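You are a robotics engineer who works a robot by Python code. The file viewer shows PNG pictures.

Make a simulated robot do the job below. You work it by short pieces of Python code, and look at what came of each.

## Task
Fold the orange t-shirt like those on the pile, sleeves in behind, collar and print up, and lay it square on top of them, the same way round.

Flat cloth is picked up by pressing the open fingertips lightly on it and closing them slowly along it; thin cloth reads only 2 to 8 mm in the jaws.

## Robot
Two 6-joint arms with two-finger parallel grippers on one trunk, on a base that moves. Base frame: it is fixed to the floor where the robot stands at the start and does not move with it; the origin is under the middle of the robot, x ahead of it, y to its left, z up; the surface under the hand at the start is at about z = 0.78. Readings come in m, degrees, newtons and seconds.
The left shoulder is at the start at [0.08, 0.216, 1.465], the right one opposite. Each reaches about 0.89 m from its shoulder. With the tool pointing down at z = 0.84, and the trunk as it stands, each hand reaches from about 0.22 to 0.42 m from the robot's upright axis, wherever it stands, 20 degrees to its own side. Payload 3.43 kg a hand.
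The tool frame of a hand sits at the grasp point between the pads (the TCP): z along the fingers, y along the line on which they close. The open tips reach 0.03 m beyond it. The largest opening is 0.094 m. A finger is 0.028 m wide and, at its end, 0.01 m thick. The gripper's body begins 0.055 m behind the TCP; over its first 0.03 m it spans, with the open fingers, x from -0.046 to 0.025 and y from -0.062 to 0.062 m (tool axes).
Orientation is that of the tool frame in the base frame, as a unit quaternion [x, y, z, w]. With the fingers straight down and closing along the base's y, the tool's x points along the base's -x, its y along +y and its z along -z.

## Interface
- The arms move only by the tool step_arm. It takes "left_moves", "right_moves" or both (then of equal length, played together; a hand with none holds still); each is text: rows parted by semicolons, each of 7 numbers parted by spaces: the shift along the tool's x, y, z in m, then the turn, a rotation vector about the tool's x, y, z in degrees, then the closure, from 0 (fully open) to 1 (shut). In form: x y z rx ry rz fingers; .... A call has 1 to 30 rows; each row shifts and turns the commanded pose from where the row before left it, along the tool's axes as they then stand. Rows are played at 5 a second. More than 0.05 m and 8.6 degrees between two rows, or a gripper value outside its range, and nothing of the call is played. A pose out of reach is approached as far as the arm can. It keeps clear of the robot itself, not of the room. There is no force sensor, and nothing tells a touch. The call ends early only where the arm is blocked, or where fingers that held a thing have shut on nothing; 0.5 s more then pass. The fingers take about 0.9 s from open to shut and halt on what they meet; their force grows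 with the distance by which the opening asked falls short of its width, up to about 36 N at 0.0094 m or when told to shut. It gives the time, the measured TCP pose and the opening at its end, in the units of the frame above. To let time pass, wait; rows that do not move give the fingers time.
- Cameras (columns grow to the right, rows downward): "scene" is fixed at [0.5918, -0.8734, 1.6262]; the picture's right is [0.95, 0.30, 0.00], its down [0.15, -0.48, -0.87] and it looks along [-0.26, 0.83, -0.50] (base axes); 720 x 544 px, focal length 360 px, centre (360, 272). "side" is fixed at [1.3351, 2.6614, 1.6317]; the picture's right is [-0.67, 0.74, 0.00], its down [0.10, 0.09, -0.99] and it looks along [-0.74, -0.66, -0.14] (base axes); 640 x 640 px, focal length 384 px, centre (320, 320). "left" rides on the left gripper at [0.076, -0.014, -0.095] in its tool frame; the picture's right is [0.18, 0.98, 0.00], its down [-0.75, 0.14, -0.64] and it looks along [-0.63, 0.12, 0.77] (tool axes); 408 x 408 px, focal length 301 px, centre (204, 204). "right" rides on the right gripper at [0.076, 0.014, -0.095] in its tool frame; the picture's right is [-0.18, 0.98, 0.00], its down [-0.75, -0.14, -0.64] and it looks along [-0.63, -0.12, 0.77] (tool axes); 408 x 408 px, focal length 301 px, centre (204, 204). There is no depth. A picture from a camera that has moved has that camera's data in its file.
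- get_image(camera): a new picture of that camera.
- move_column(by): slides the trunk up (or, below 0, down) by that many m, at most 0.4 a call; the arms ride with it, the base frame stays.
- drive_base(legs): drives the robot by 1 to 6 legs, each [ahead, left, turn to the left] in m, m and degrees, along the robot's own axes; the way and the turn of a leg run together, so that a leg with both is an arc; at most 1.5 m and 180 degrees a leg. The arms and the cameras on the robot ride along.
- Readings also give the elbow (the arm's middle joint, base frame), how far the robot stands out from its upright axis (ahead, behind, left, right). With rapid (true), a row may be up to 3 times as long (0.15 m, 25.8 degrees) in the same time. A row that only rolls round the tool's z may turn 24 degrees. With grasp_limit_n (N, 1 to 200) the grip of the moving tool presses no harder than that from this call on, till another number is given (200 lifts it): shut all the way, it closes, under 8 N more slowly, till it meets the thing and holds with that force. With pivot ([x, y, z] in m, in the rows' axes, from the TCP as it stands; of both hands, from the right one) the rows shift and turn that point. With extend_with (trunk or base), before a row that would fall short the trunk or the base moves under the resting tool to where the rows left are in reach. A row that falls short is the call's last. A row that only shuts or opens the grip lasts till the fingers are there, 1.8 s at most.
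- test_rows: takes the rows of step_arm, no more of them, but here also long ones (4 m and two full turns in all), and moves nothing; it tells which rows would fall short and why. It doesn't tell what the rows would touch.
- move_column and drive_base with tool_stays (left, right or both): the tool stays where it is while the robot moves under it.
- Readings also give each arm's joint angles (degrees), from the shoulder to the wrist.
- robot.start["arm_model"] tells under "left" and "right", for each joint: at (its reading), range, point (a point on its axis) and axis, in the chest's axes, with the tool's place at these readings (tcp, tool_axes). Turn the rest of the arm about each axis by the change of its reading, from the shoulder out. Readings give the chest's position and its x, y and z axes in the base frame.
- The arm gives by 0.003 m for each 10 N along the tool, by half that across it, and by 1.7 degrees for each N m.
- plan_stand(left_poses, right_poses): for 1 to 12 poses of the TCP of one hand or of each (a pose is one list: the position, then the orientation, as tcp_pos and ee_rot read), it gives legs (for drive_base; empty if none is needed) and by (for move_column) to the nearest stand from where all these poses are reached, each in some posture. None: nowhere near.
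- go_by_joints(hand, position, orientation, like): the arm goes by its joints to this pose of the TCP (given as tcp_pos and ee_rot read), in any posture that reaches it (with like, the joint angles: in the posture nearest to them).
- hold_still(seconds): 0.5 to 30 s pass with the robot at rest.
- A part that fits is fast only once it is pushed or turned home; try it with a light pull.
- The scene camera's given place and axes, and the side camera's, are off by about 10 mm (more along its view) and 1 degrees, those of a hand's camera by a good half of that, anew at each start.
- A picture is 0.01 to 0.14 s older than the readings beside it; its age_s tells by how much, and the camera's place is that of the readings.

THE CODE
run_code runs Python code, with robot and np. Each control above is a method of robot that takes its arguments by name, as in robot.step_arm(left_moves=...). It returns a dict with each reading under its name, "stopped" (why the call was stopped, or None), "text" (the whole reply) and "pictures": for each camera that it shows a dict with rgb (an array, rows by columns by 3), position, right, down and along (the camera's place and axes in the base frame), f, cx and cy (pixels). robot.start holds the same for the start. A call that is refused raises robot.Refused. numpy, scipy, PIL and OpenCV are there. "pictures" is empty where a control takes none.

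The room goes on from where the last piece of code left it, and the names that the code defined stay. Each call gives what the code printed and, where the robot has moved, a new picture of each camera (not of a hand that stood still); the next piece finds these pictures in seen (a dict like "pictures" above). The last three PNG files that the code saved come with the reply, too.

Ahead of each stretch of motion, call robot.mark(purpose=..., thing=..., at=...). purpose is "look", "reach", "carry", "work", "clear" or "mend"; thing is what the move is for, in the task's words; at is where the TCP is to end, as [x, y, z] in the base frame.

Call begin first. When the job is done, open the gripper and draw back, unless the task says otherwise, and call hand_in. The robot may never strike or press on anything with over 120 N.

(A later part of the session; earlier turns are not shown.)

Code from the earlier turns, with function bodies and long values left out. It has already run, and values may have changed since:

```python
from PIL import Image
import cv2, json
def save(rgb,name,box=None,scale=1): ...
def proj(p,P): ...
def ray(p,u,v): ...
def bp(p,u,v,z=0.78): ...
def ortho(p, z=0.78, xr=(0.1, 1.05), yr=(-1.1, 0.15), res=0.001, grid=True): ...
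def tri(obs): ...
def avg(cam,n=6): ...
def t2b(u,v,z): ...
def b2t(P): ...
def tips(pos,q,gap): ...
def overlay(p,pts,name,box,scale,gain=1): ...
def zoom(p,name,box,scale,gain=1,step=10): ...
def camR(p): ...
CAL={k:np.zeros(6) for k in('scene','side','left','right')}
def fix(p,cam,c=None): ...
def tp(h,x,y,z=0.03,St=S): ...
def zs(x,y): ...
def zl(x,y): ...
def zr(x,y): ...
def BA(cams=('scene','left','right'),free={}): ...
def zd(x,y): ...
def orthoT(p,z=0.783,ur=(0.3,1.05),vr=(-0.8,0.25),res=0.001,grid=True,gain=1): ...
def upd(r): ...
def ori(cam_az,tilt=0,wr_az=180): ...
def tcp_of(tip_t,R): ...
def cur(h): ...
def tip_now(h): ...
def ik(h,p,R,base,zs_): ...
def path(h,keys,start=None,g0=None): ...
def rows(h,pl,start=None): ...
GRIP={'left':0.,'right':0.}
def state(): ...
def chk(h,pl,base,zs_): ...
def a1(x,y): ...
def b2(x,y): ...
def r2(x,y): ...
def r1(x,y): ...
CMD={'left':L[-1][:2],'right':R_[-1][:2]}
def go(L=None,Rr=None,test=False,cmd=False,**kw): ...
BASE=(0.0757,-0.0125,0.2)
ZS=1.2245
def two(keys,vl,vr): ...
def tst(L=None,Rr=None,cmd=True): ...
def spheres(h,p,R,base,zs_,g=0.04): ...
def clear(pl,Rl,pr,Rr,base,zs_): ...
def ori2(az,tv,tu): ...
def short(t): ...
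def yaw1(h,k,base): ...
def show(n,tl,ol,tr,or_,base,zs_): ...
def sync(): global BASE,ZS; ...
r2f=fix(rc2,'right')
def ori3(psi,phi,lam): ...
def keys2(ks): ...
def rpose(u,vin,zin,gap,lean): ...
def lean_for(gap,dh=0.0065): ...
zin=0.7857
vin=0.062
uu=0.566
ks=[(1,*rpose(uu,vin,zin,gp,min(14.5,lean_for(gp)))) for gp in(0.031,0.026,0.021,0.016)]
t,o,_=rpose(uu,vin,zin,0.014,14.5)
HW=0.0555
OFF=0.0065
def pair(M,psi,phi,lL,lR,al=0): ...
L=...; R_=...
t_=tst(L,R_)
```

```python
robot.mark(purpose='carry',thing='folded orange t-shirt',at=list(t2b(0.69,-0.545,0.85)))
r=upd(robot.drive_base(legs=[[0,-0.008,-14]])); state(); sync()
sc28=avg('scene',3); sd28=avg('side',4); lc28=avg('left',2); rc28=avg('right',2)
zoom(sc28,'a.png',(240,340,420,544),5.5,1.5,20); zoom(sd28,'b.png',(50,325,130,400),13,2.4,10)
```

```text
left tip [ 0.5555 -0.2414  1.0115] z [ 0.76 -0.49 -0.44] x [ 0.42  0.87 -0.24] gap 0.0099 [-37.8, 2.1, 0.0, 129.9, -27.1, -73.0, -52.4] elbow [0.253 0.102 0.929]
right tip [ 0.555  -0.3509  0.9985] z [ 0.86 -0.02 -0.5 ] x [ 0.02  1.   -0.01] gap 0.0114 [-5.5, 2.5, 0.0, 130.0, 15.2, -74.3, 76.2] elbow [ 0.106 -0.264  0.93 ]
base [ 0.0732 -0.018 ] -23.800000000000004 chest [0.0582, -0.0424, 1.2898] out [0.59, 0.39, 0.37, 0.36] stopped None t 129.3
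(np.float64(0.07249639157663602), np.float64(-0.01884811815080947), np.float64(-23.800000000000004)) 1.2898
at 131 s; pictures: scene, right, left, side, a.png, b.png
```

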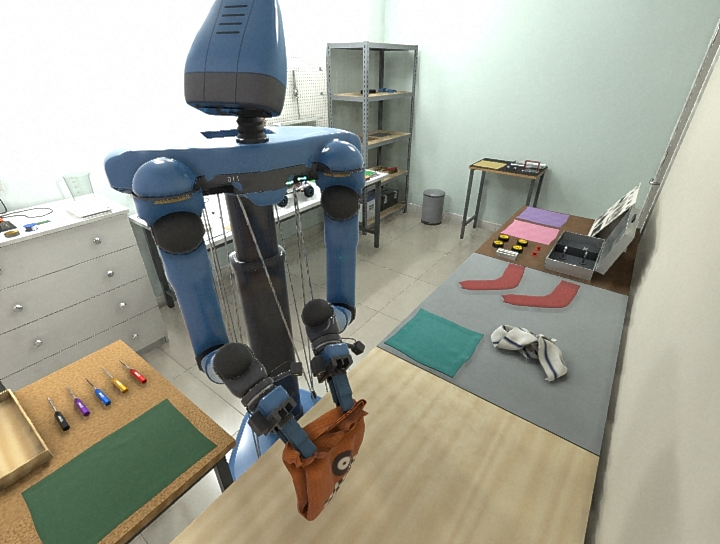

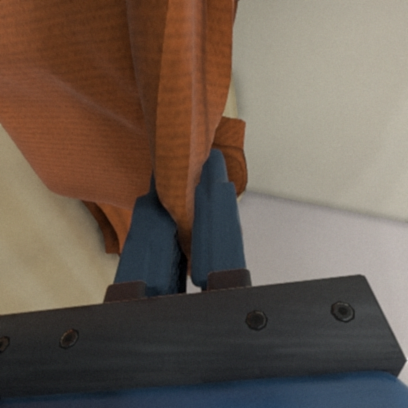

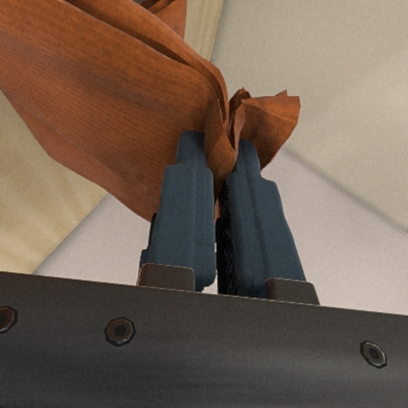

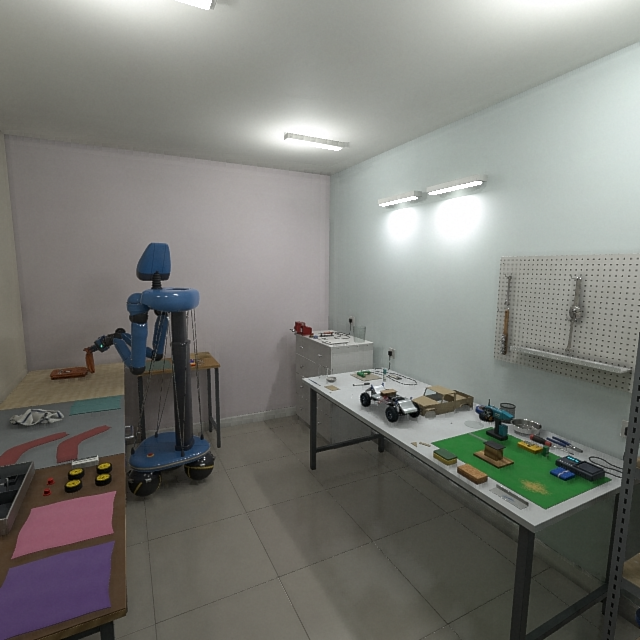

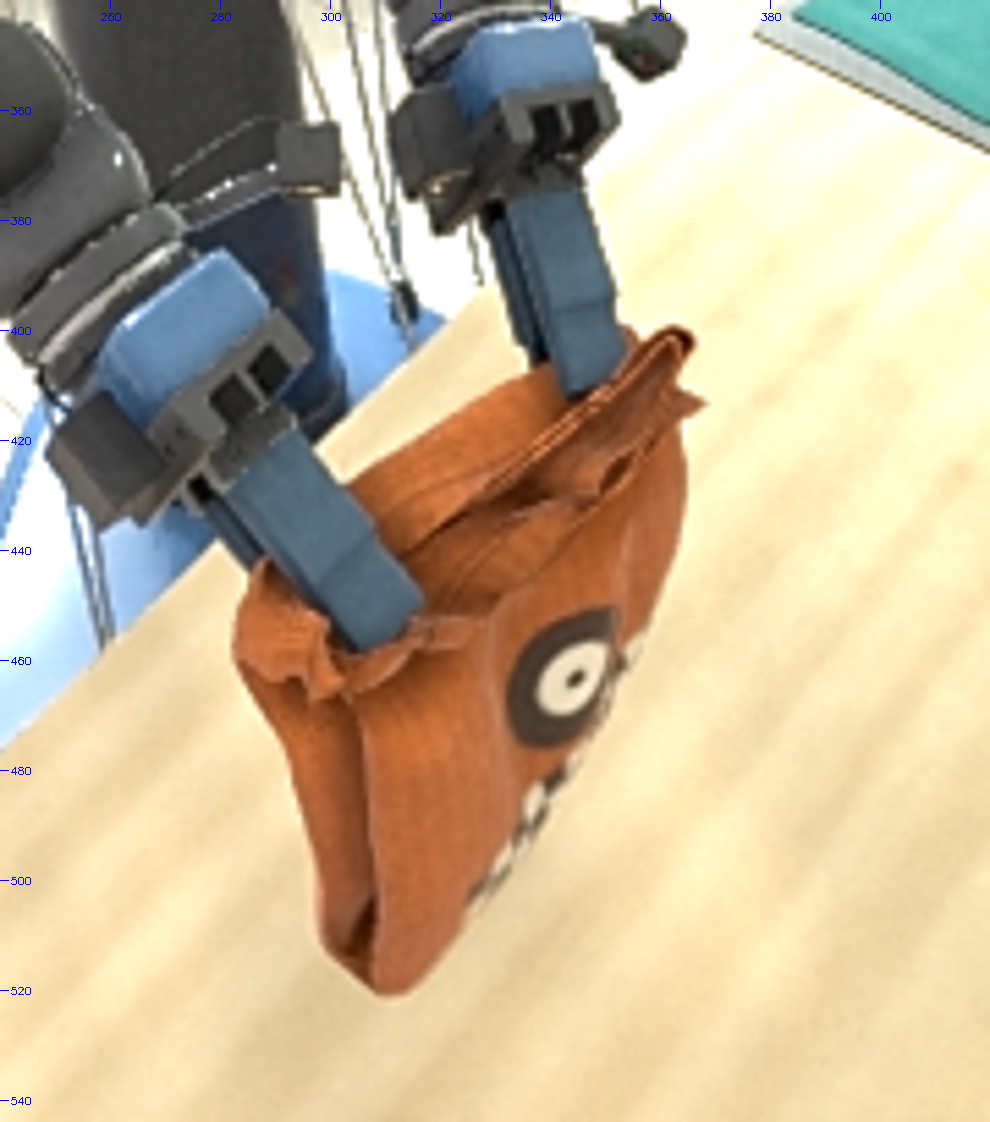

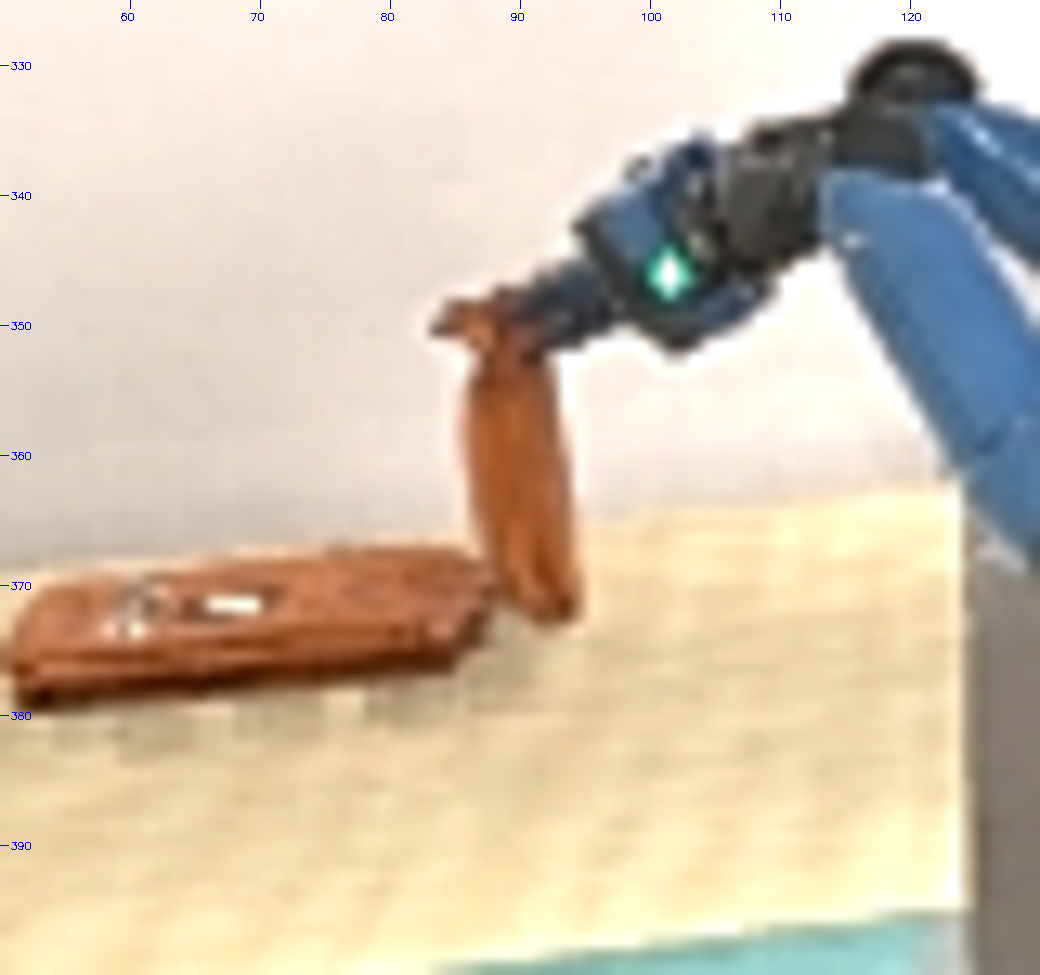

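```python
print(state() if callable(state) else state)
print(BASE, ZS, CMD, GRIP)
```

```text
left tip [ 0.5555 -0.2414  1.0115] z [ 0.76 -0.49 -0.44] x [ 0.42  0.87 -0.24] gap 0.0099 [-37.8, 2.1, 0.0, 129.9, -27.1, -73.0, -52.4] elbow [0.253 0.102 0.929]
right tip [ 0.555  -0.3509  0.9985] z [ 0.86 -0.02 -0.5 ] x [ 0.02  1.   -0.01] gap 0.0114 [-5.5, 2.5, 0.0, 130.0, 15.2, -74.3, 76.2] elbow [ 0.106 -0.264  0.93 ]
base [ 0.0732 -0.018 ] -23.800000000000004 chest [0.0582, -0.0424, 1.2898] out [0.59, 0.39, 0.37, 0.36] stopped None t 129.3
None
(np.float64(0.07249639157663602), np.float64(-0.01884811815080947), np.float64(-23.800000000000004)) 1.2898 {'left': (array([ 0.4168, -0.4019,  1.0246]), Rotation.from_matrix(array([[ 0.7063,  0.4652,  0.5336],
                            [ 0.6656, -0.1797, -0.7243],
                            [-0.241 ,  0.8668, -0.4366]]))), 'right': (array([ 0.3693, -0.516 ,  1.0135]), Rotation.from_matrix(array([[ 0.3714,  0.4692,  0.8012],
                            [ 0.9284, -0.1776, -0.3263],
                            [-0.0108,  0.8651, -0.5016]])))} {'left': 1.0, 'right': 1.0}
at 131 s; pictures: none, as the robot has not moved
```

```python
sc29=avg('scene',6); sd29=avg('side',6); lc29=avg('left',4); rc29=avg('right',4)
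zoom(sc29,'a.png',(200,300,500,544),3,1.0,20)
zoom(sd29,'b.png',(30,290,170,410),7,1.0,10)
Image.fromarray(np.hstack([lc29['rgb'],rc29['rgb']])).resize((1632,816),Image.BICUBIC).save('c.png')
```

```text
at 131 s; pictures: a.png, b.png, c.png
```

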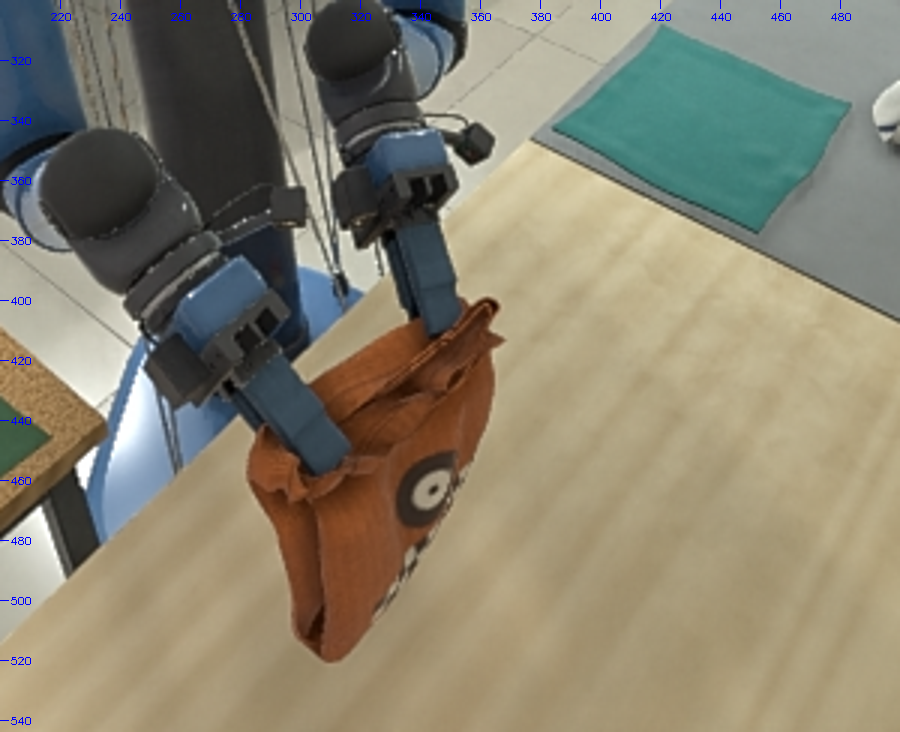

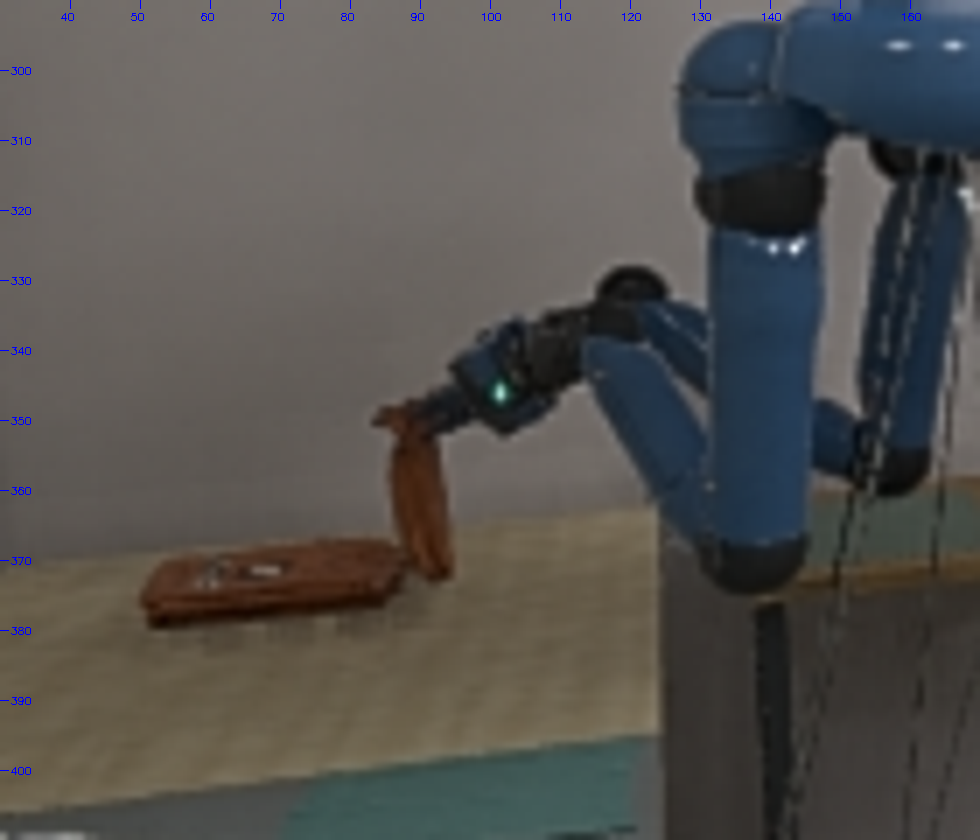

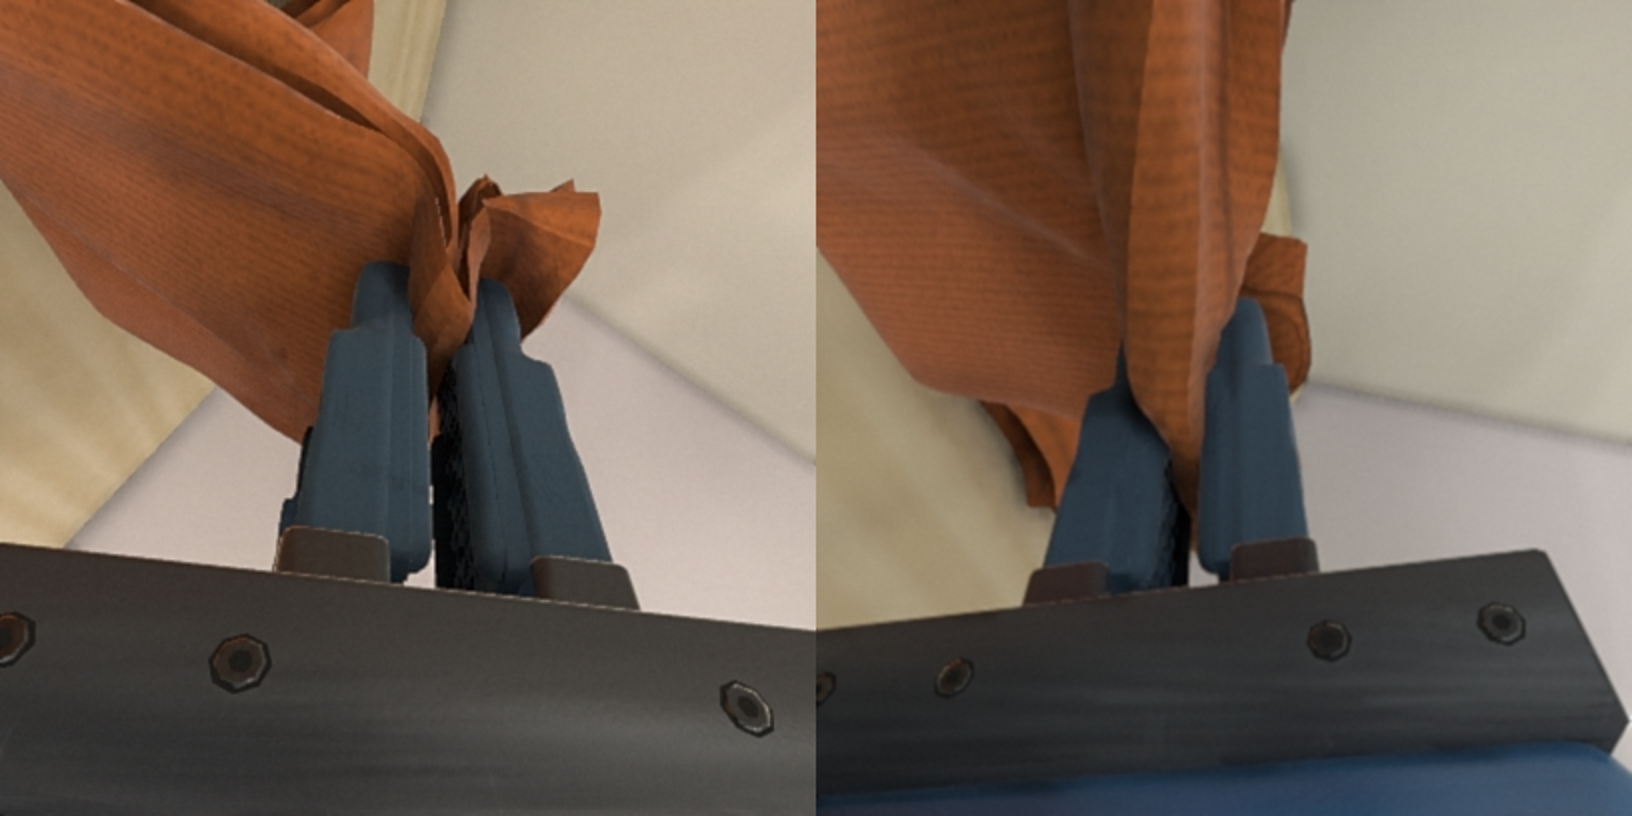

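```python
scf=fix(sc29,'scene')
try: sdf=fix(sd29,'side')
except Exception as e: print('side no cal',e); sdf=sd29
for nm,px in [('rb',(309,520)),('wheel',(344,463)),('rtop',(283,455)),('ltop',(364,400)),('lside',(364,430))]:
    print(nm)
    for z in (0.83,0.85,0.87,0.92,0.94,0.96,1.0,1.02):
        print('   ',z,np.round(b2t(bp(scf,px[0],px[1],z)),3))
for nm,t in [('ltip',(0.5555,-0.2414,1.0115)),('rtip',(0.555,-0.3509,0.9985)),('lb',(0.545,-0.205,0.85)),('rb',(0.545,-0.395,0.85)),('pile far left bottom',(0.84,-0.392,0.78)),('pile near left bottom',(0.6,-0.392,0.78)),('pile far left top',(0.84,-0.392,0.811)),('wheel',(0.7325,-0.49,0.811))]:
    print(nm,np.round(proj(sdf,t2b(*t))[0],1),np.round(proj(scf,t2b(*t))[0],1))
print(list(CAL.keys()))
Image.fromarray(orthoT(r2f,0.811,(0.55,0.9),(-0.65,-0.33),0.0004)).save('a.png')
```

```text
rb
    0.83 [ 0.562 -0.379  0.83 ]
    0.85 [ 0.57  -0.385  0.85 ]
    0.87 [ 0.578 -0.391  0.87 ]
    0.92 [ 0.597 -0.406  0.92 ]
    0.94 [ 0.605 -0.412  0.94 ]
    0.96 [ 0.613 -0.418  0.96 ]
    1.0 [ 0.629 -0.43   1.   ]
    1.02 [ 0.636 -0.436  1.02 ]
wheel
    0.83 [ 0.543 -0.243  0.83 ]
    0.85 [ 0.552 -0.253  0.85 ]
    0.87 [ 0.56  -0.262  0.87 ]
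    0.92 [ 0.581 -0.286  0.92 ]
    0.94 [ 0.589 -0.295  0.94 ]
    0.96 [ 0.597 -0.305  0.96 ]
    1.0 [ 0.614 -0.323  1.   ]
    1.02 [ 0.622 -0.333  1.02 ]
rtop
    0.83 [ 0.416 -0.314  0.83 ]
    0.85 [ 0.427 -0.322  0.85 ]
    0.87 [ 0.439 -0.329  0.87 ]
    0.92 [ 0.467 -0.349  0.92 ]
    0.94 [ 0.479 -0.356  0.94 ]
    0.96 [ 0.49  -0.364  0.96 ]
    1.0 [ 0.513 -0.379  1.   ]
    1.02 [ 0.525 -0.387  1.02 ]
ltop
    0.83 [ 0.474 -0.07   0.83 ]
    0.85 [ 0.484 -0.084  0.85 ]
    0.87 [ 0.494 -0.098  0.87 ]
    0.92 [ 0.519 -0.132  0.92 ]
    0.94 [ 0.529 -0.146  0.94 ]
    0.96 [ 0.539 -0.16   0.96 ]
    1.0 [ 0.559 -0.187  1.   ]
    1.02 [ 0.569 -0.201  1.02 ]
lside
    0.83 [ 0.529 -0.146  0.83 ]
    0.85 [ 0.538 -0.158  0.85 ]
    0.87 [ 0.546 -0.17   0.87 ]
    0.92 [ 0.568 -0.199  0.92 ]
    0.94 [ 0.577 -0.211  0.94 ]
    0.96 [ 0.585 -0.223  0.96 ]
    1.0 [ 0.603 -0.247  1.   ]
    1.02 [ 0.611 -0.259  1.02 ]
ltip [ 89.9 350.8] [347.  412.4]
rtip [ 91.3 349.6] [310.1 456.7]
lb [ 92.9 373.5] [354.6 445.8]
rb [ 94.7 367.3] [296.3 516.1]
pile far left bottom [ 49.1 381.1] [426.9 651.8]
pile near left bottom [ 87.  377.1] [319.9 550.9]
pile far left top [ 48.8 377. ] [428.6 645.4]
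wheel [ 67.8 372. ] [339.  657.8]
['scene', 'side', 'left', 'right']
at 131 s; pictures: a.png
```

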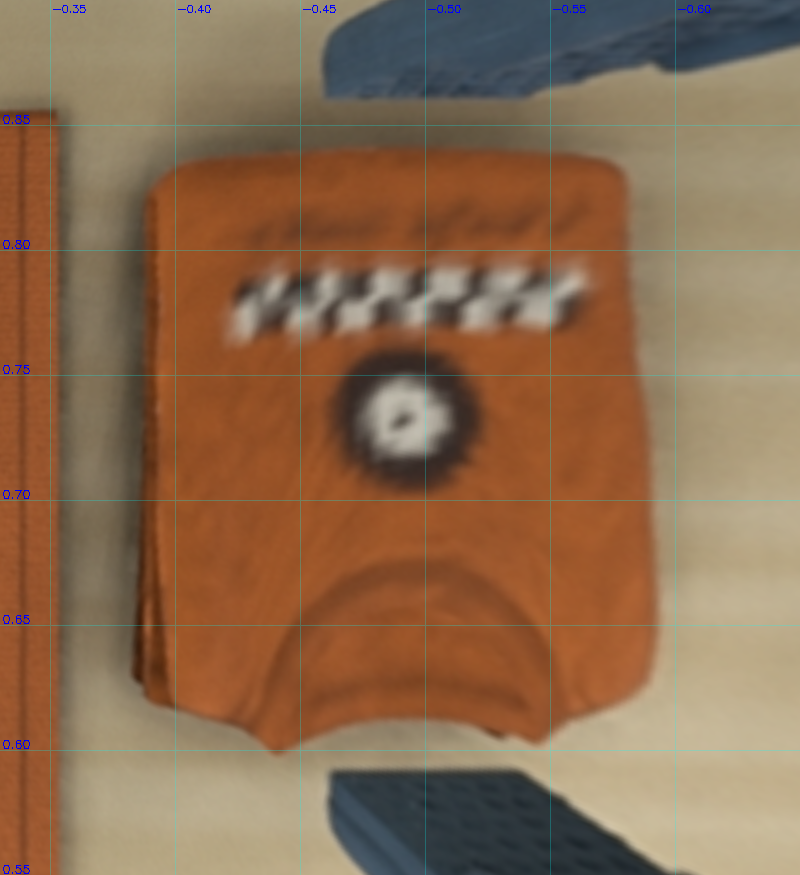

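```python
for nm,a in [('now',((0.555,-0.296,1.005),-90,60,29,1,90)),
 ('k1',((0.70,-0.41,1.012),-89,64,34,5,90)),
 ('k2',((0.84,-0.487,0.99),-88,66,37,9,90)),
 ('k2b',((0.84,-0.487,0.99),-88,62,37,9,90)),
 ('k3',((0.832,-0.487,0.962),-88,66,37,9,95)),
 ('k3b',((0.832,-0.487,0.962),-88,70,37,9,95)),
 ('k4',((0.795,-0.488,0.935),-88,66,37,9,110)),
 ('k5',((0.74,-0.49,0.89),-88,66,37,9,140)),
 ('k6',((0.685,-0.4925,0.84),-88,62,37,9,175)),
 ('k6b',((0.685,-0.4925,0.84),-88,68,37,9,175)),
 ('k6c',((0.685,-0.4925,0.84),-88,62,32,4,175)),
 ]:
    show(nm,*pair(*a),BASE,ZS)
```

```text
now      clear 0.012 (29,31)  L D 0.355 wp 67 yaw -38 E [0.255 0.104 0.929] | R D 0.355 wp 68 yaw 5 E [ 0.106 -0.264  0.929]
k1       clear 0.011 (29,31)  L D 0.507 wp 48 yaw -28 E [0.343 0.004 0.973] | R D 0.509 wp 54 yaw -1 E [ 0.226 -0.326  0.976]
k2       clear 0.006 (29,31)  L D 0.653 wp 20 yaw -22 E [ 0.439 -0.067  1.078] | R D 0.663 wp 26 yaw -1 E [ 0.339 -0.379  1.097]
k2b      clear 0.006 (29,31)  L D 0.653 wp 23 yaw -22 E [ 0.443 -0.068  1.084] | R D 0.665 wp 29 yaw -1 E [ 0.345 -0.38   1.108]
k3       clear 0.006 (29,31)  L D 0.658 wp 17 yaw -23 E [ 0.434 -0.065  1.071] | R D 0.666 wp 23 yaw -1 E [ 0.334 -0.378  1.09 ]
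k3b      clear 0.006 (29,31)  L D 0.659 wp 14 yaw -23 E [ 0.431 -0.065  1.068] | R D 0.667 wp 20 yaw -2 E [ 0.33  -0.377  1.084]
k4       clear 0.005 (29,31)  L D 0.645 wp 19 yaw -25 E [ 0.406 -0.056  1.041] | R D 0.648 wp 27 yaw -3 E [ 0.301 -0.371  1.047]
k5       clear 0.005 (29,31)  L D 0.637 wp 20 yaw -30 E [ 0.37  -0.043  1.01 ] | R D 0.627 wp 28 yaw -6 E [ 0.256 -0.359  1.004]
k6       clear 0.008 (29,31)  L D 0.637 wp 22 yaw -35 E [ 0.343 -0.034  0.993] | R D 0.611 wp 32 yaw -8 E [ 0.218 -0.349  0.978]
k6b      clear 0.007 (29,31)  L D 0.644 wp 22 yaw -36 E [ 0.34  -0.036  0.993] | R D 0.616 wp 28 yaw -9 E [ 0.211 -0.347  0.974]
k6c      clear 0.011 (29,31)  L D 0.642 wp 28 yaw -37 E [ 0.342 -0.047  1.001] | R D 0.619 wp 37 yaw -10 E [ 0.223 -0.36   0.984]
at 131 s; pictures: none, as the robot has not moved
```

```python
for lL,lR in [(29,1),(32,3),(34,5)]:
    for nm,a in [('k2',((0.84,-0.487,0.99),-88,64,lL,lR,90)),('k3',((0.832,-0.487,0.962),-88,64,lL,lR,95))]:
        show(nm,*pair(*a),BASE,ZS)
L,R_=keys2([(7,((0.675,-0.40,1.012),-89,61,30.5,2,90)),(10,((0.84,-0.487,0.992),-88,64,32,3,90))])
print(tst(L,R_)[:900])
chk('left',L,BASE,ZS); chk('right',R_,BASE,ZS)
print([round(clear(a[0],a[1],b[0],b[1],BASE,ZS)[0],3) for a,b in zip(L,R_)])
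print(np.round([b2t(p+R.apply([0,0,0.03])) for p,R,g in R_],3))
```

```text
k2       clear 0.012 (29,31)  L D 0.66 wp 28 yaw -25 E [ 0.437 -0.085  1.096] | R D 0.676 wp 32 yaw -4 E [ 0.35  -0.4    1.131]
k3       clear 0.012 (29,31)  L D 0.664 wp 25 yaw -25 E [ 0.432 -0.084  1.09 ] | R D 0.679 wp 30 yaw -4 E [ 0.347 -0.4    1.126]
k2       clear 0.012 (29,31)  L D 0.657 wp 25 yaw -24 E [ 0.438 -0.078  1.089] | R D 0.672 wp 31 yaw -3 E [ 0.347 -0.394  1.121]
k3       clear 0.012 (29,31)  L D 0.661 wp 23 yaw -24 E [ 0.433 -0.076  1.082] | R D 0.675 wp 29 yaw -3 E [ 0.343 -0.394  1.115]
k2       clear 0.011 (29,31)  L D 0.655 wp 24 yaw -23 E [ 0.439 -0.073  1.085] | R D 0.669 wp 30 yaw -2 E [ 0.345 -0.389  1.114]
k3       clear 0.010 (29,31)  L D 0.659 wp 21 yaw -23 E [ 0.434 -0.072  1.078] | R D 0.672 wp 28 yaw -3 E [ 0.34  -0.389  1.106]
every row is in reach
left D 0.375 0.656 wp max 66 elbow zmin 0.932
right D 0.373 0.672 wp max 68 elbow zmin 0.932
[np.float64(0.011), np.float64(0.011), np.float64(0.012), np.float64(0.012), np.float64(0.012), np.float64(0.012), np.float64(0.012), np.float64(0.012), np.float64(0.012), np.float64(0.012), np.float64(0.012), np.float64(0.012), np.float64(0.013), np.float64(0.013), np.float64(0.013), np.float64(0.012), np.float64(0.012)]
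[[ 0.573 -0.368  1.   ]
 [ 0.59  -0.385  1.002]
 [ 0.607 -0.401  1.003]
 [ 0.625 -0.416  1.004]
 [ 0.642 -0.431  1.005]
 [ 0.659 -0.444  1.005]
 [ 0.676 -0.455  1.006]
 [ 0.693 -0.467  1.005]
 [ 0.71  -0.477  1.005]
 [ 0.727 -0.488  1.004]
 [ 0.743 -0.497  1.002]
 [ 0.76  -0.507  1.   ]
 [ 0.776 -0.515  0.998]
 [ 0.793 -0.523  0.995]
 [ 0.809 -0.531  0.992]
 [ 0.826 -0.537  0.989]
 [ 0.842 -0.542  0.986]]
at 131 s; pictures: scene, side
```

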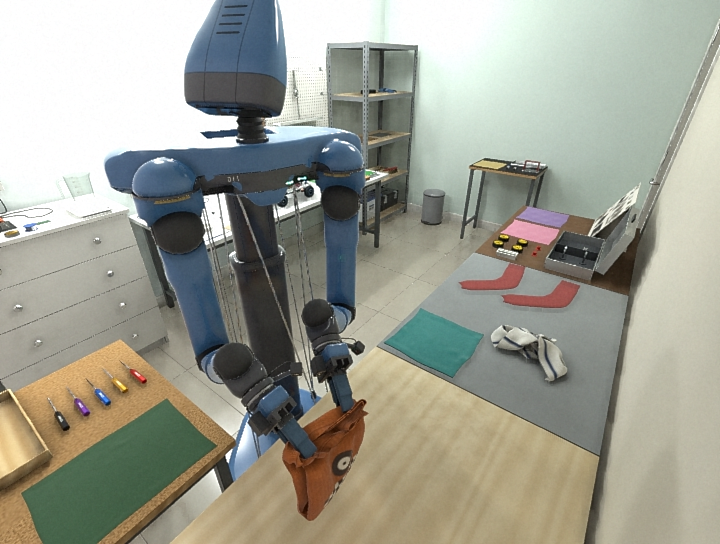

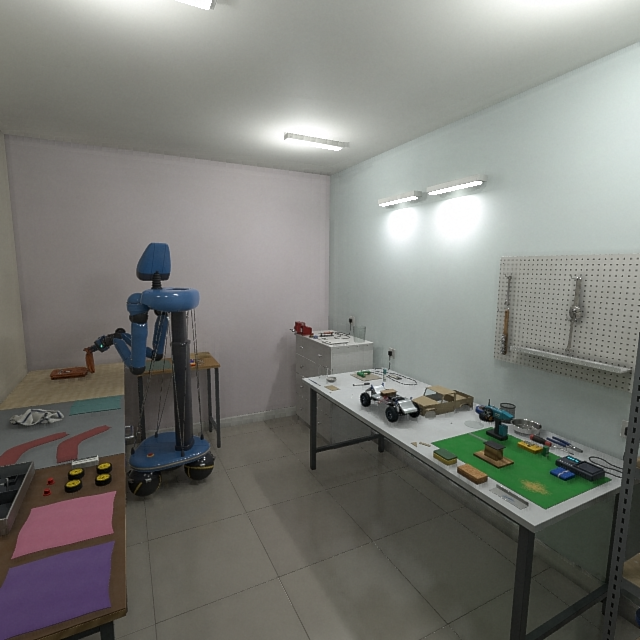

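```python
for zs in (1.29,1.23,1.17):
    print('ZS',zs)
    for tu in (0,10,20,30):
        o=[]
        for u in (0.73,0.58):
            R=ori2(180,0,tu); k=ik('right',tcp_of((u,-0.49,0.838),R),R,BASE,zs); o.append((k['D'],k['wp'],k['E'].tolist()))
        print('  tu',tu,o)
    for nm,a in [('now',((0.555,-0.296,1.005),-90,60,29,1,90)),('k3',((0.832,-0.487,0.962),-88,64,29,1,95)),('k6',((0.685,-0.4925,0.84),-88,62,29,1,175))]:
        show(nm,*pair(*a),BASE,zs)
```

```text
ZS 1.29
  tu 0 [(np.float64(0.746), 73, [0.387, -0.366, 1.184]), (np.float64(0.614), 97, [0.292, -0.357, 1.032])]
  tu 10 [(np.float64(0.71), 63, [0.382, -0.372, 1.177]), (np.float64(0.581), 93, [0.26, -0.349, 1.003])]
  tu 20 [(np.float64(0.679), 59, [0.361, -0.372, 1.128]), (np.float64(0.553), 86, [0.228, -0.341, 0.981])]
  tu 30 [(np.float64(0.653), 59, [0.32, -0.362, 1.063]), (np.float64(0.532), 78, [0.196, -0.331, 0.963])]
now      clear 0.012 (29,31)  L D 0.355 wp 67 yaw -38 E [0.255 0.104 0.929] | R D 0.355 wp 68 yaw 5 E [ 0.106 -0.264  0.929]
k3       clear 0.012 (29,31)  L D 0.664 wp 25 yaw -25 E [ 0.432 -0.084  1.09 ] | R D 0.679 wp 30 yaw -4 E [ 0.347 -0.4    1.127]
k6       clear 0.013 (29,31)  L D 0.646 wp 32 yaw -38 E [ 0.342 -0.056  1.007] | R D 0.624 wp 40 yaw -12 E [ 0.227 -0.368  0.99 ]
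ZS 1.23
  tu 0 [(np.float64(0.731), 78, [0.393, -0.369, 1.152]), (np.float64(0.596), 106, [0.302, -0.361, 0.983])]
  tu 10 [(np.float64(0.694), 67, [0.39, -0.375, 1.146]), (np.float64(0.561), 102, [0.272, -0.356, 0.955])]
  tu 20 [(np.float64(0.661), 72, [0.354, -0.369, 1.053]), (np.float64(0.531), 96, [0.242, -0.349, 0.932])]
  tu 30 [(np.float64(0.633), 69, [0.321, -0.363, 1.005]), (np.float64(0.507), 88, [0.212, -0.34, 0.912])]
now      clear 0.012 (29,31)  L D 0.33 wp 78 yaw -38 E [0.276 0.064 0.878] | R D 0.329 wp 80 yaw 5 E [ 0.149 -0.279  0.878]
k3       clear 0.012 (29,31)  L D 0.646 wp 34 yaw -25 E [ 0.432 -0.084  1.03 ] | R D 0.661 wp 39 yaw -4 E [ 0.34  -0.397  1.053]
k6       clear 0.013 (29,31)  L D 0.616 wp 38 yaw -38 E [ 0.339 -0.049  0.941] | R D 0.594 wp 47 yaw -12 E [ 0.226 -0.367  0.928]
ZS 1.17
  tu 0 [(np.float64(0.72), 82, [0.398, -0.371, 1.121]), (np.float64(0.583), 114, [0.316, -0.368, 0.941])]
  tu 10 [(np.float64(0.683), 76, [0.391, -0.376, 1.095]), (np.float64(0.547), 110, [0.29, -0.365, 0.913])]
  tu 20 [(np.float64(0.648), 82, [0.358, -0.371, 1.003]), (np.float64(0.515), 104, [0.262, -0.36, 0.889])]
  tu 30 [(np.float64(0.618), 78, [0.33, -0.367, 0.957]), (np.float64(0.488), 96, [0.232, -0.352, 0.867])]
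now      clear 0.012 (29,31)  L D 0.314 wp 89 yaw -38 E [0.302 0.015 0.837] | R D 0.314 wp 91 yaw 5 E [ 0.201 -0.297  0.838]
k3       clear 0.012 (29,31)  L D 0.633 wp 41 yaw -25 E [ 0.437 -0.09   0.982] | R D 0.648 wp 46 yaw -4 E [ 0.345 -0.399  1.002]
k6       clear 0.013 (29,31)  L D 0.59 wp 46 yaw -38 E [ 0.341 -0.053  0.884] | R D 0.568 wp 54 yaw -12 E [ 0.232 -0.371  0.874]
at 131 s; pictures: none, as the robot has not moved
```

```python
L,R_=keys2([(7,((0.67,-0.395,1.04),-89,60.5,29,1,90)),(8,((0.825,-0.483,1.06),-88,62,29,1,90)),(3,((0.84,-0.487,1.06),-88,62,29,1,90))])
t=tst(L,R_); print(t[:300]); chk('right',R_,BASE,ZS)
if 'short' not in t:
    robot.mark(purpose='carry',thing='orange t-shirt',at=[round(float(x),3) for x in R_[-1][0]-np.array([0,0,0.07])])
    go(L,R_,cmd=True)
    r=upd(robot.move_column(by=-0.07)); state(); sync()
    sd30=avg('side',6); lc30=avg('left',3); rc30=avg('right',3)
    zoom(sd30,'b.png',(20,290,160,410),7,1.3,10)
    Image.fromarray(np.hstack([lc30['rgb'],rc30['rgb']])).resize((1632,816),Image.BICUBIC).save('c.png')
```

```text
every row is in reach
right D 0.369 0.66 wp max 69 elbow zmin 0.933
left 18 rows, max step 0.0272 m 0.2 deg
right 18 rows, max step 0.0275 m 0.2 deg
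left tip [ 0.8387 -0.4315  1.0665] z [ 0.79 -0.46 -0.41] x [ 0.4   0.89 -0.23] gap 0.0099 [-24.2, 54.8, 0.0, 51.3, -23.7, -44.0, -50.6] elbow [ 0.442 -0.089  1.111]
right tip [ 0.8426 -0.5422  1.0542] z [ 0.88  0.01 -0.47] x [-0.02  1.   -0.01] gap 0.0114 [3.4, 59.8, 0.0, 41.3, 34.1, -47.7, 50.9] elbow [ 0.352 -0.4    1.14 ]
base [ 0.0732 -0.018 ] -23.800000000000004 chest [0.0588, -0.0424, 1.2898] out [0.93, 0.39, 0.37, 0.36] stopped None t 135.6
left tip [ 0.8385 -0.4311  0.9966] z [ 0.79 -0.46 -0.41] x [ 0.4   0.89 -0.22] gap 0.0099 [-24.2, 54.7, 0.0, 51.4, -23.7, -43.9, -50.6] elbow [ 0.442 -0.089  1.042]
right tip [ 0.8424 -0.5421  0.985 ] z [ 0.88  0.01 -0.47] x [-0.02  1.   -0.01] gap 0.0114 [3.4, 59.8, 0.0, 41.3, 34.1, -47.7, 50.9] elbow [ 0.352 -0.4    1.071]
base [ 0.0733 -0.0181] -23.800000000000004 chest [0.0587, -0.0423, 1.2206] out [0.93, 0.39, 0.37, 0.36] stopped None t 137.2
(np.float64(0.07292782001386458), np.float64(-0.01857632870371755), np.float64(-23.800000000000004)) 1.2206
at 138 s; pictures: scene, right, left, side, b.png, c.png
```

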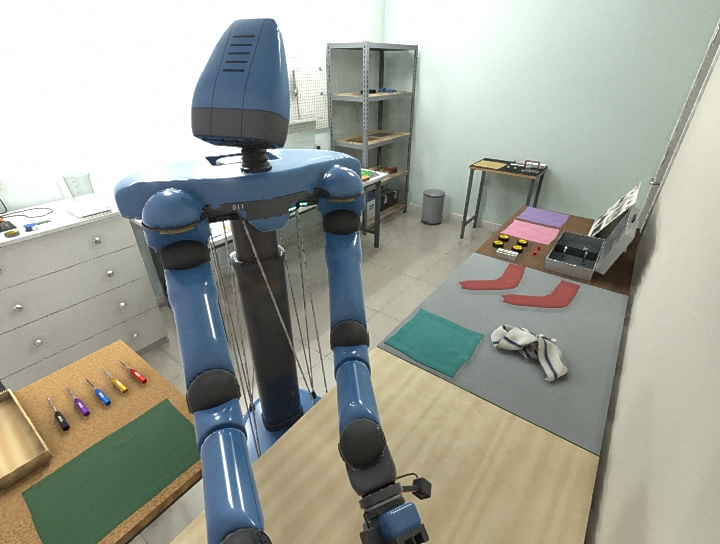

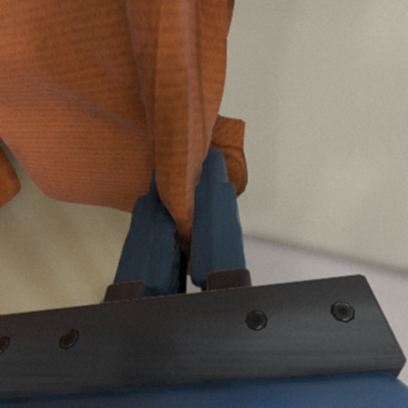

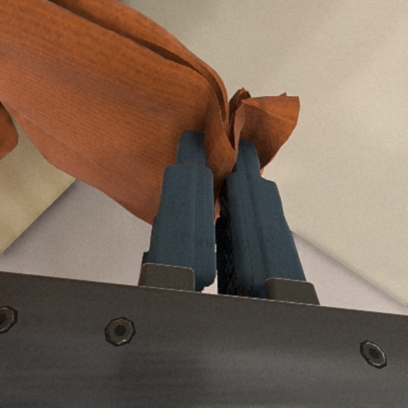

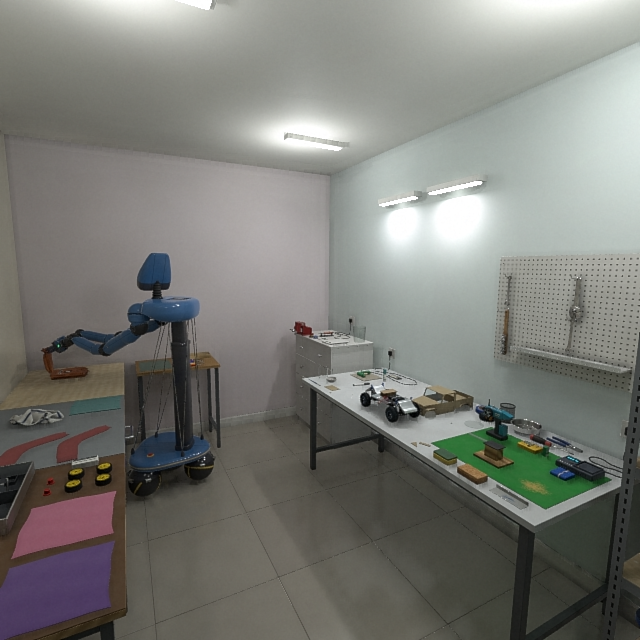

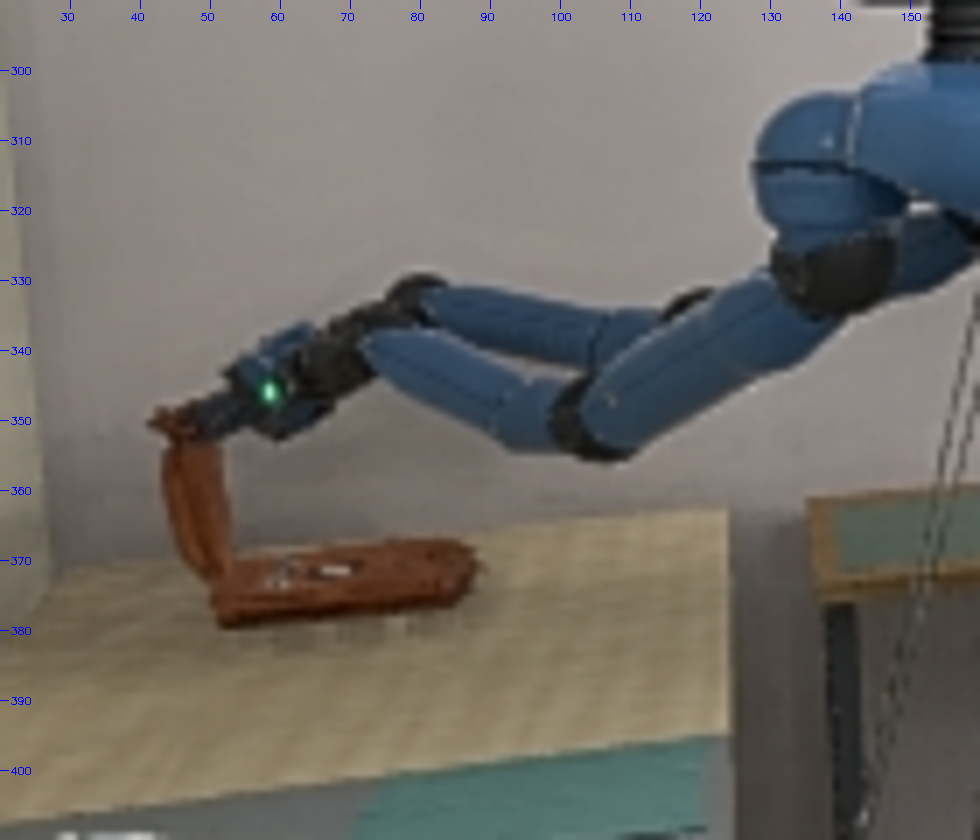

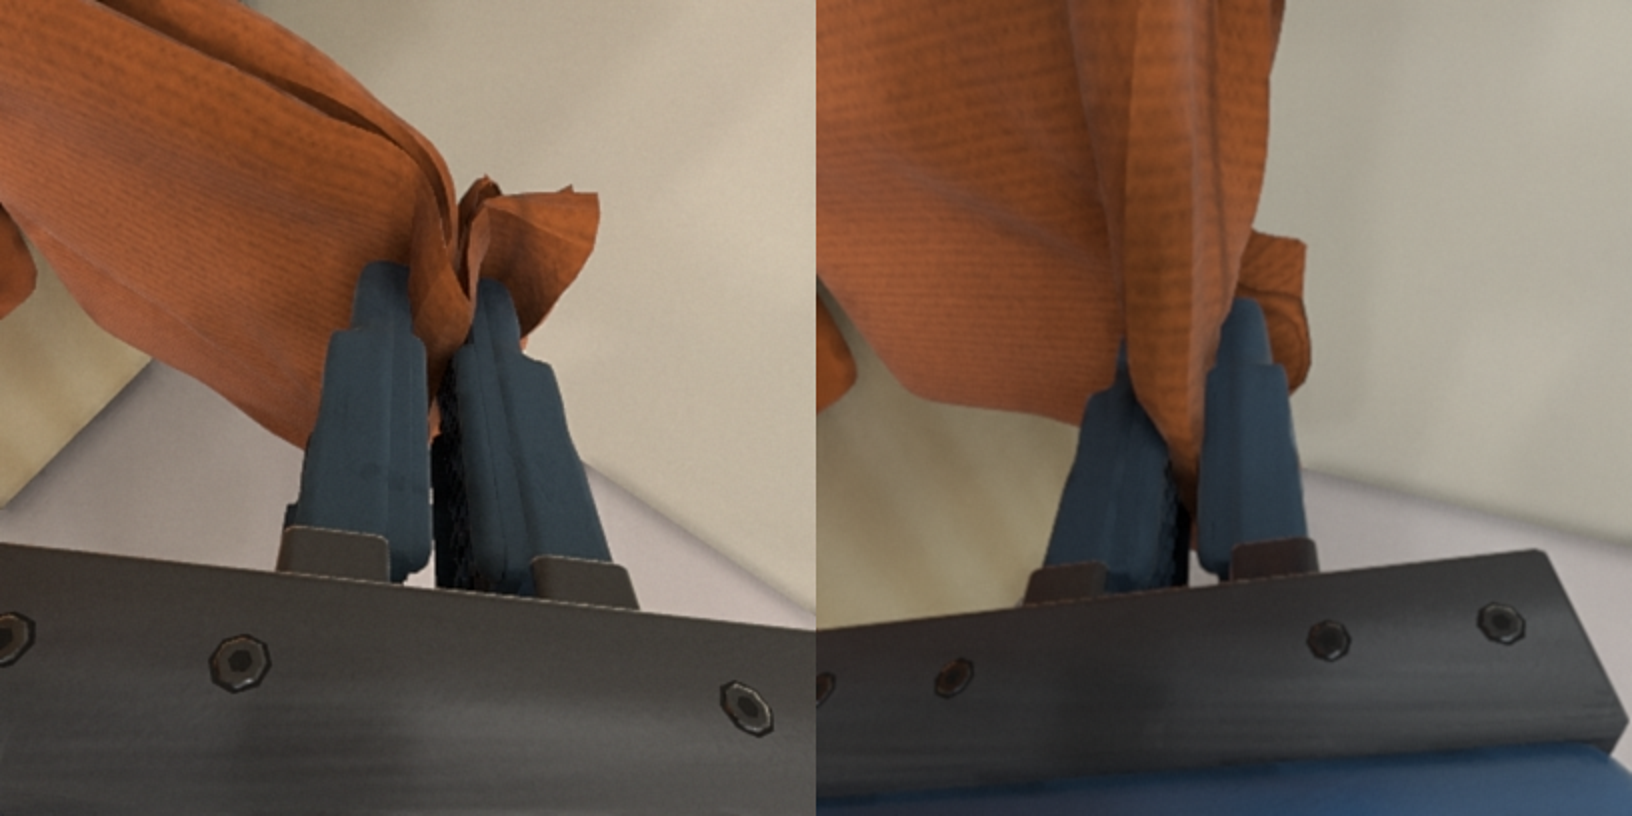

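```python
def overlay(p,cam,pts,name,scale=2,gain=1,box=None):
    q=fix(p,cam); im=np.clip(p['rgb'].astype(float)*gain,0,255).astype(np.uint8)
    x0,y0=(0,0) if box is None else box[:2]
    if box is not None: im=im[box[1]:box[3],box[0]:box[2]]
    im=cv2.resize(im,None,fx=scale,fy=scale,interpolation=cv2.INTER_CUBIC)
    for poly,col in pts:
        P=np.array([t2b(*t) for t in poly]); 
        Q=np.concatenate([np.linspace(P[i],P[i+1],20) for i in range(len(P)-1)])
        uv,d=proj(q,Q)
        for (a,b),dd in zip(uv,d):
            if dd>0.02 and abs(a)<3000 and abs(b)<3000: cv2.circle(im,(int((a-x0)*scale),int((b-y0)*scale)),1,col,-1)
    if name: Image.fromarray(im).save(name)
    return im
PILE=[(0.62,-0.398),(0.72,-0.393),(0.82,-0.392),(0.834,-0.402),(0.84,-0.48),(0.837,-0.57),(0.826,-0.581),(0.76,-0.583),(0.65,-0.593),(0.625,-0.588),(0.612,-0.56),(0.603,-0.545),(0.612,-0.49),(0.598,-0.44),(0.612,-0.425),(0.62,-0.398)]
PT=[(u,v,0.811) for u,v in PILE]; PB=[(u,v,0.783) for u,v in PILE]
a=overlay(lc30,'left',[(PT,(0,255,0)),(PB,(0,0,255))],None); b=overlay(rc30,'right',[(PT,(0,255,0)),(PB,(0,0,255))],None)
Image.fromarray(np.hstack([a,b])).save('a.png')
sd30=avg('side',12)
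overlay(sd30,'side',[(PT,(0,255,0))],'b.png',14,1.5,(35,342,100,387))
```

```text
at 138 s; pictures: a.png, b.png
```

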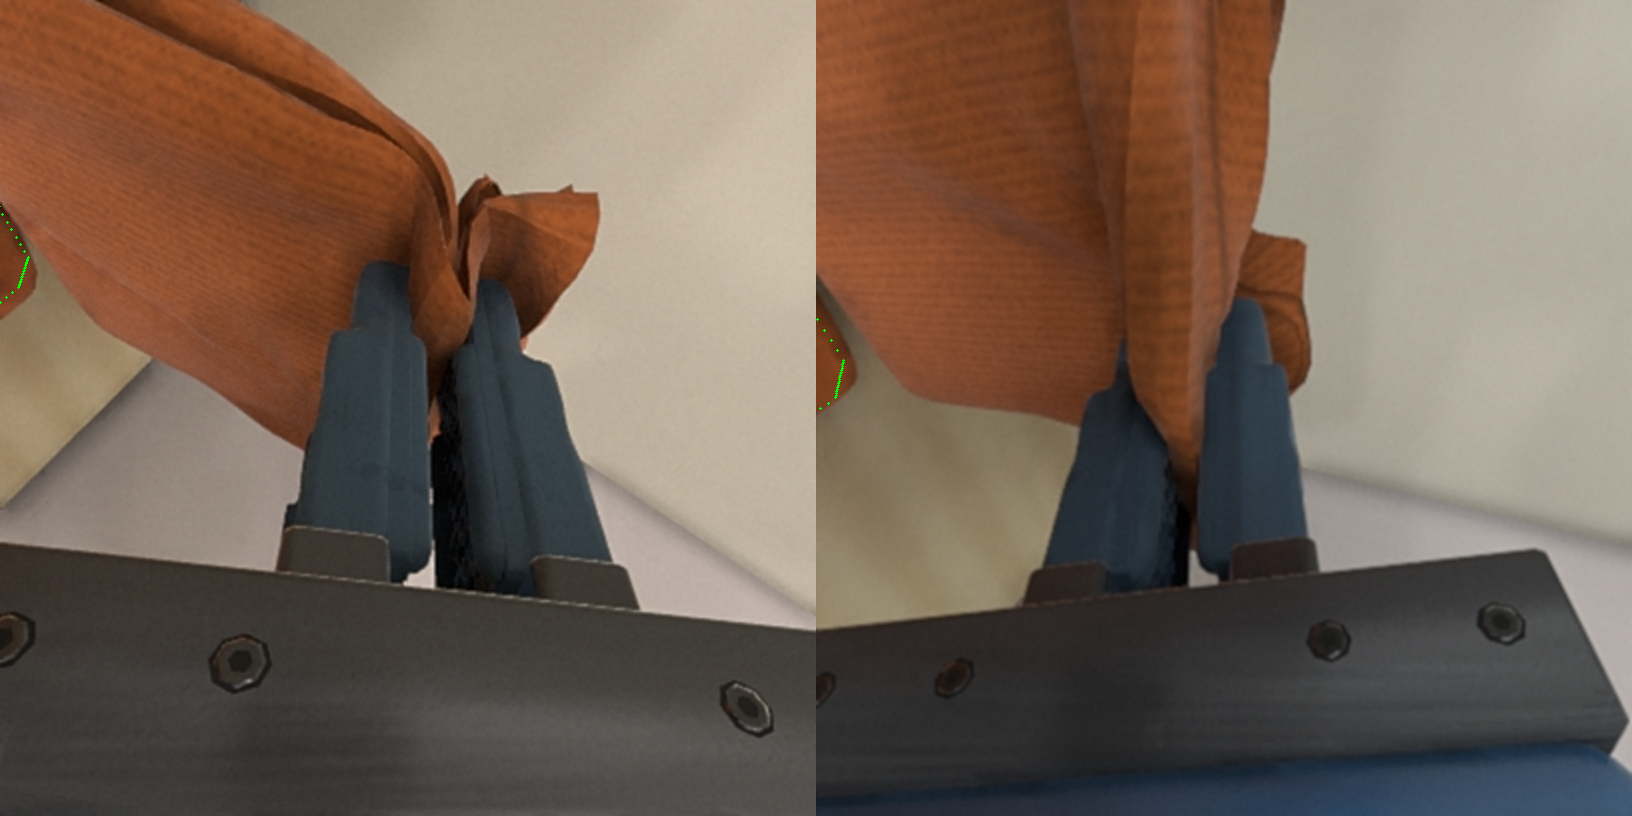

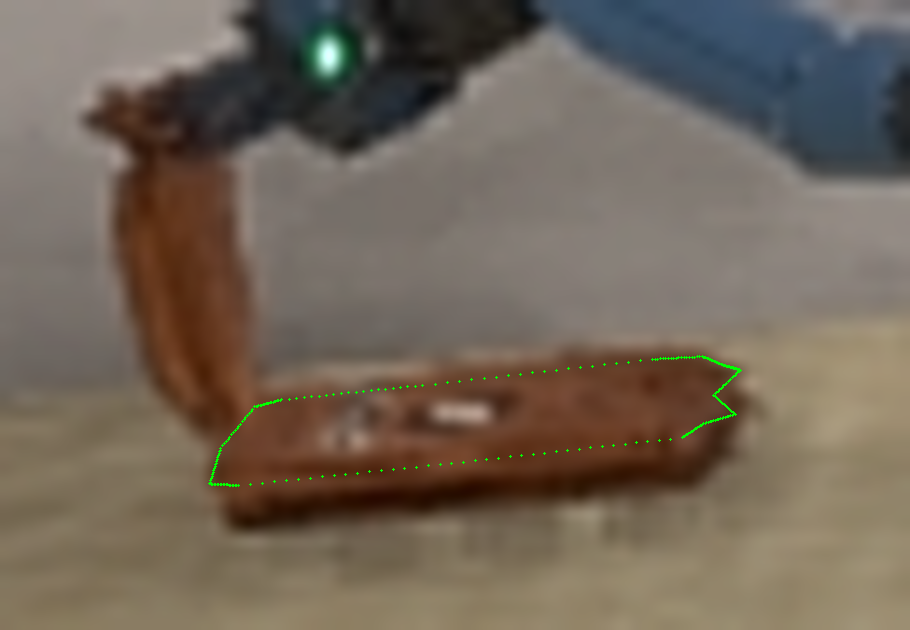

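```python
L,R_=keys2([(4,((0.845,-0.487,0.967),-88,64,29,1,92)),(4,((0.818,-0.488,0.947),-88,65,29,1,102)),(5,((0.775,-0.4895,0.915),-88,66,29,1,122))])
t=tst(L,R_); print(t[:300]); chk('right',R_,BASE,ZS)
if 'short' not in t:
    robot.mark(purpose='carry',thing='orange t-shirt',at=[round(float(x),3) for x in R_[-1][0]])
    go(L,R_,cmd=True)
    sd31=avg('side',10); lc31=avg('left',3); rc31=avg('right',3)
    a=overlay(lc31,'left',[(PT,(0,255,0)),(PB,(0,0,255))],None); b=overlay(rc31,'right',[(PT,(0,255,0)),(PB,(0,0,255))],None)
    Image.fromarray(np.hstack([a,b])).save('a.png')
    overlay(sd31,'side',[(PT,(0,255,0))],'b.png',14,1.5,(35,342,100,387))
```

```text
every row is in reach
right D 0.627 0.668 wp max 42 elbow zmin 0.976
left 13 rows, max step 0.0124 m 0.5 deg
right 13 rows, max step 0.0113 m 0.5 deg
left tip [ 0.7695 -0.4346  0.9204] z [ 0.82 -0.45 -0.36] x [ 0.41  0.89 -0.2 ] gap 0.0099 [-30.0, 42.0, 0.0, 59.8, -36.6, -40.9, -39.0] elbow [ 0.389 -0.071  0.976]
right tip [ 0.7796 -0.5456  0.9093] z [ 0.91  0.01 -0.4 ] x [-0.02  1.   -0.01] gap 0.0114 [6.8, 42.5, 0.0, 58.8, 40.9, -46.7, 44.7] elbow [ 0.29  -0.387  0.979]
base [ 0.0732 -0.018 ] -23.800000000000004 chest [0.0585, -0.0423, 1.2206] out [0.87, 0.39, 0.37, 0.36] stopped None t 140.6
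at 145 s; pictures: scene, right, left, side, a.png, b.png
```

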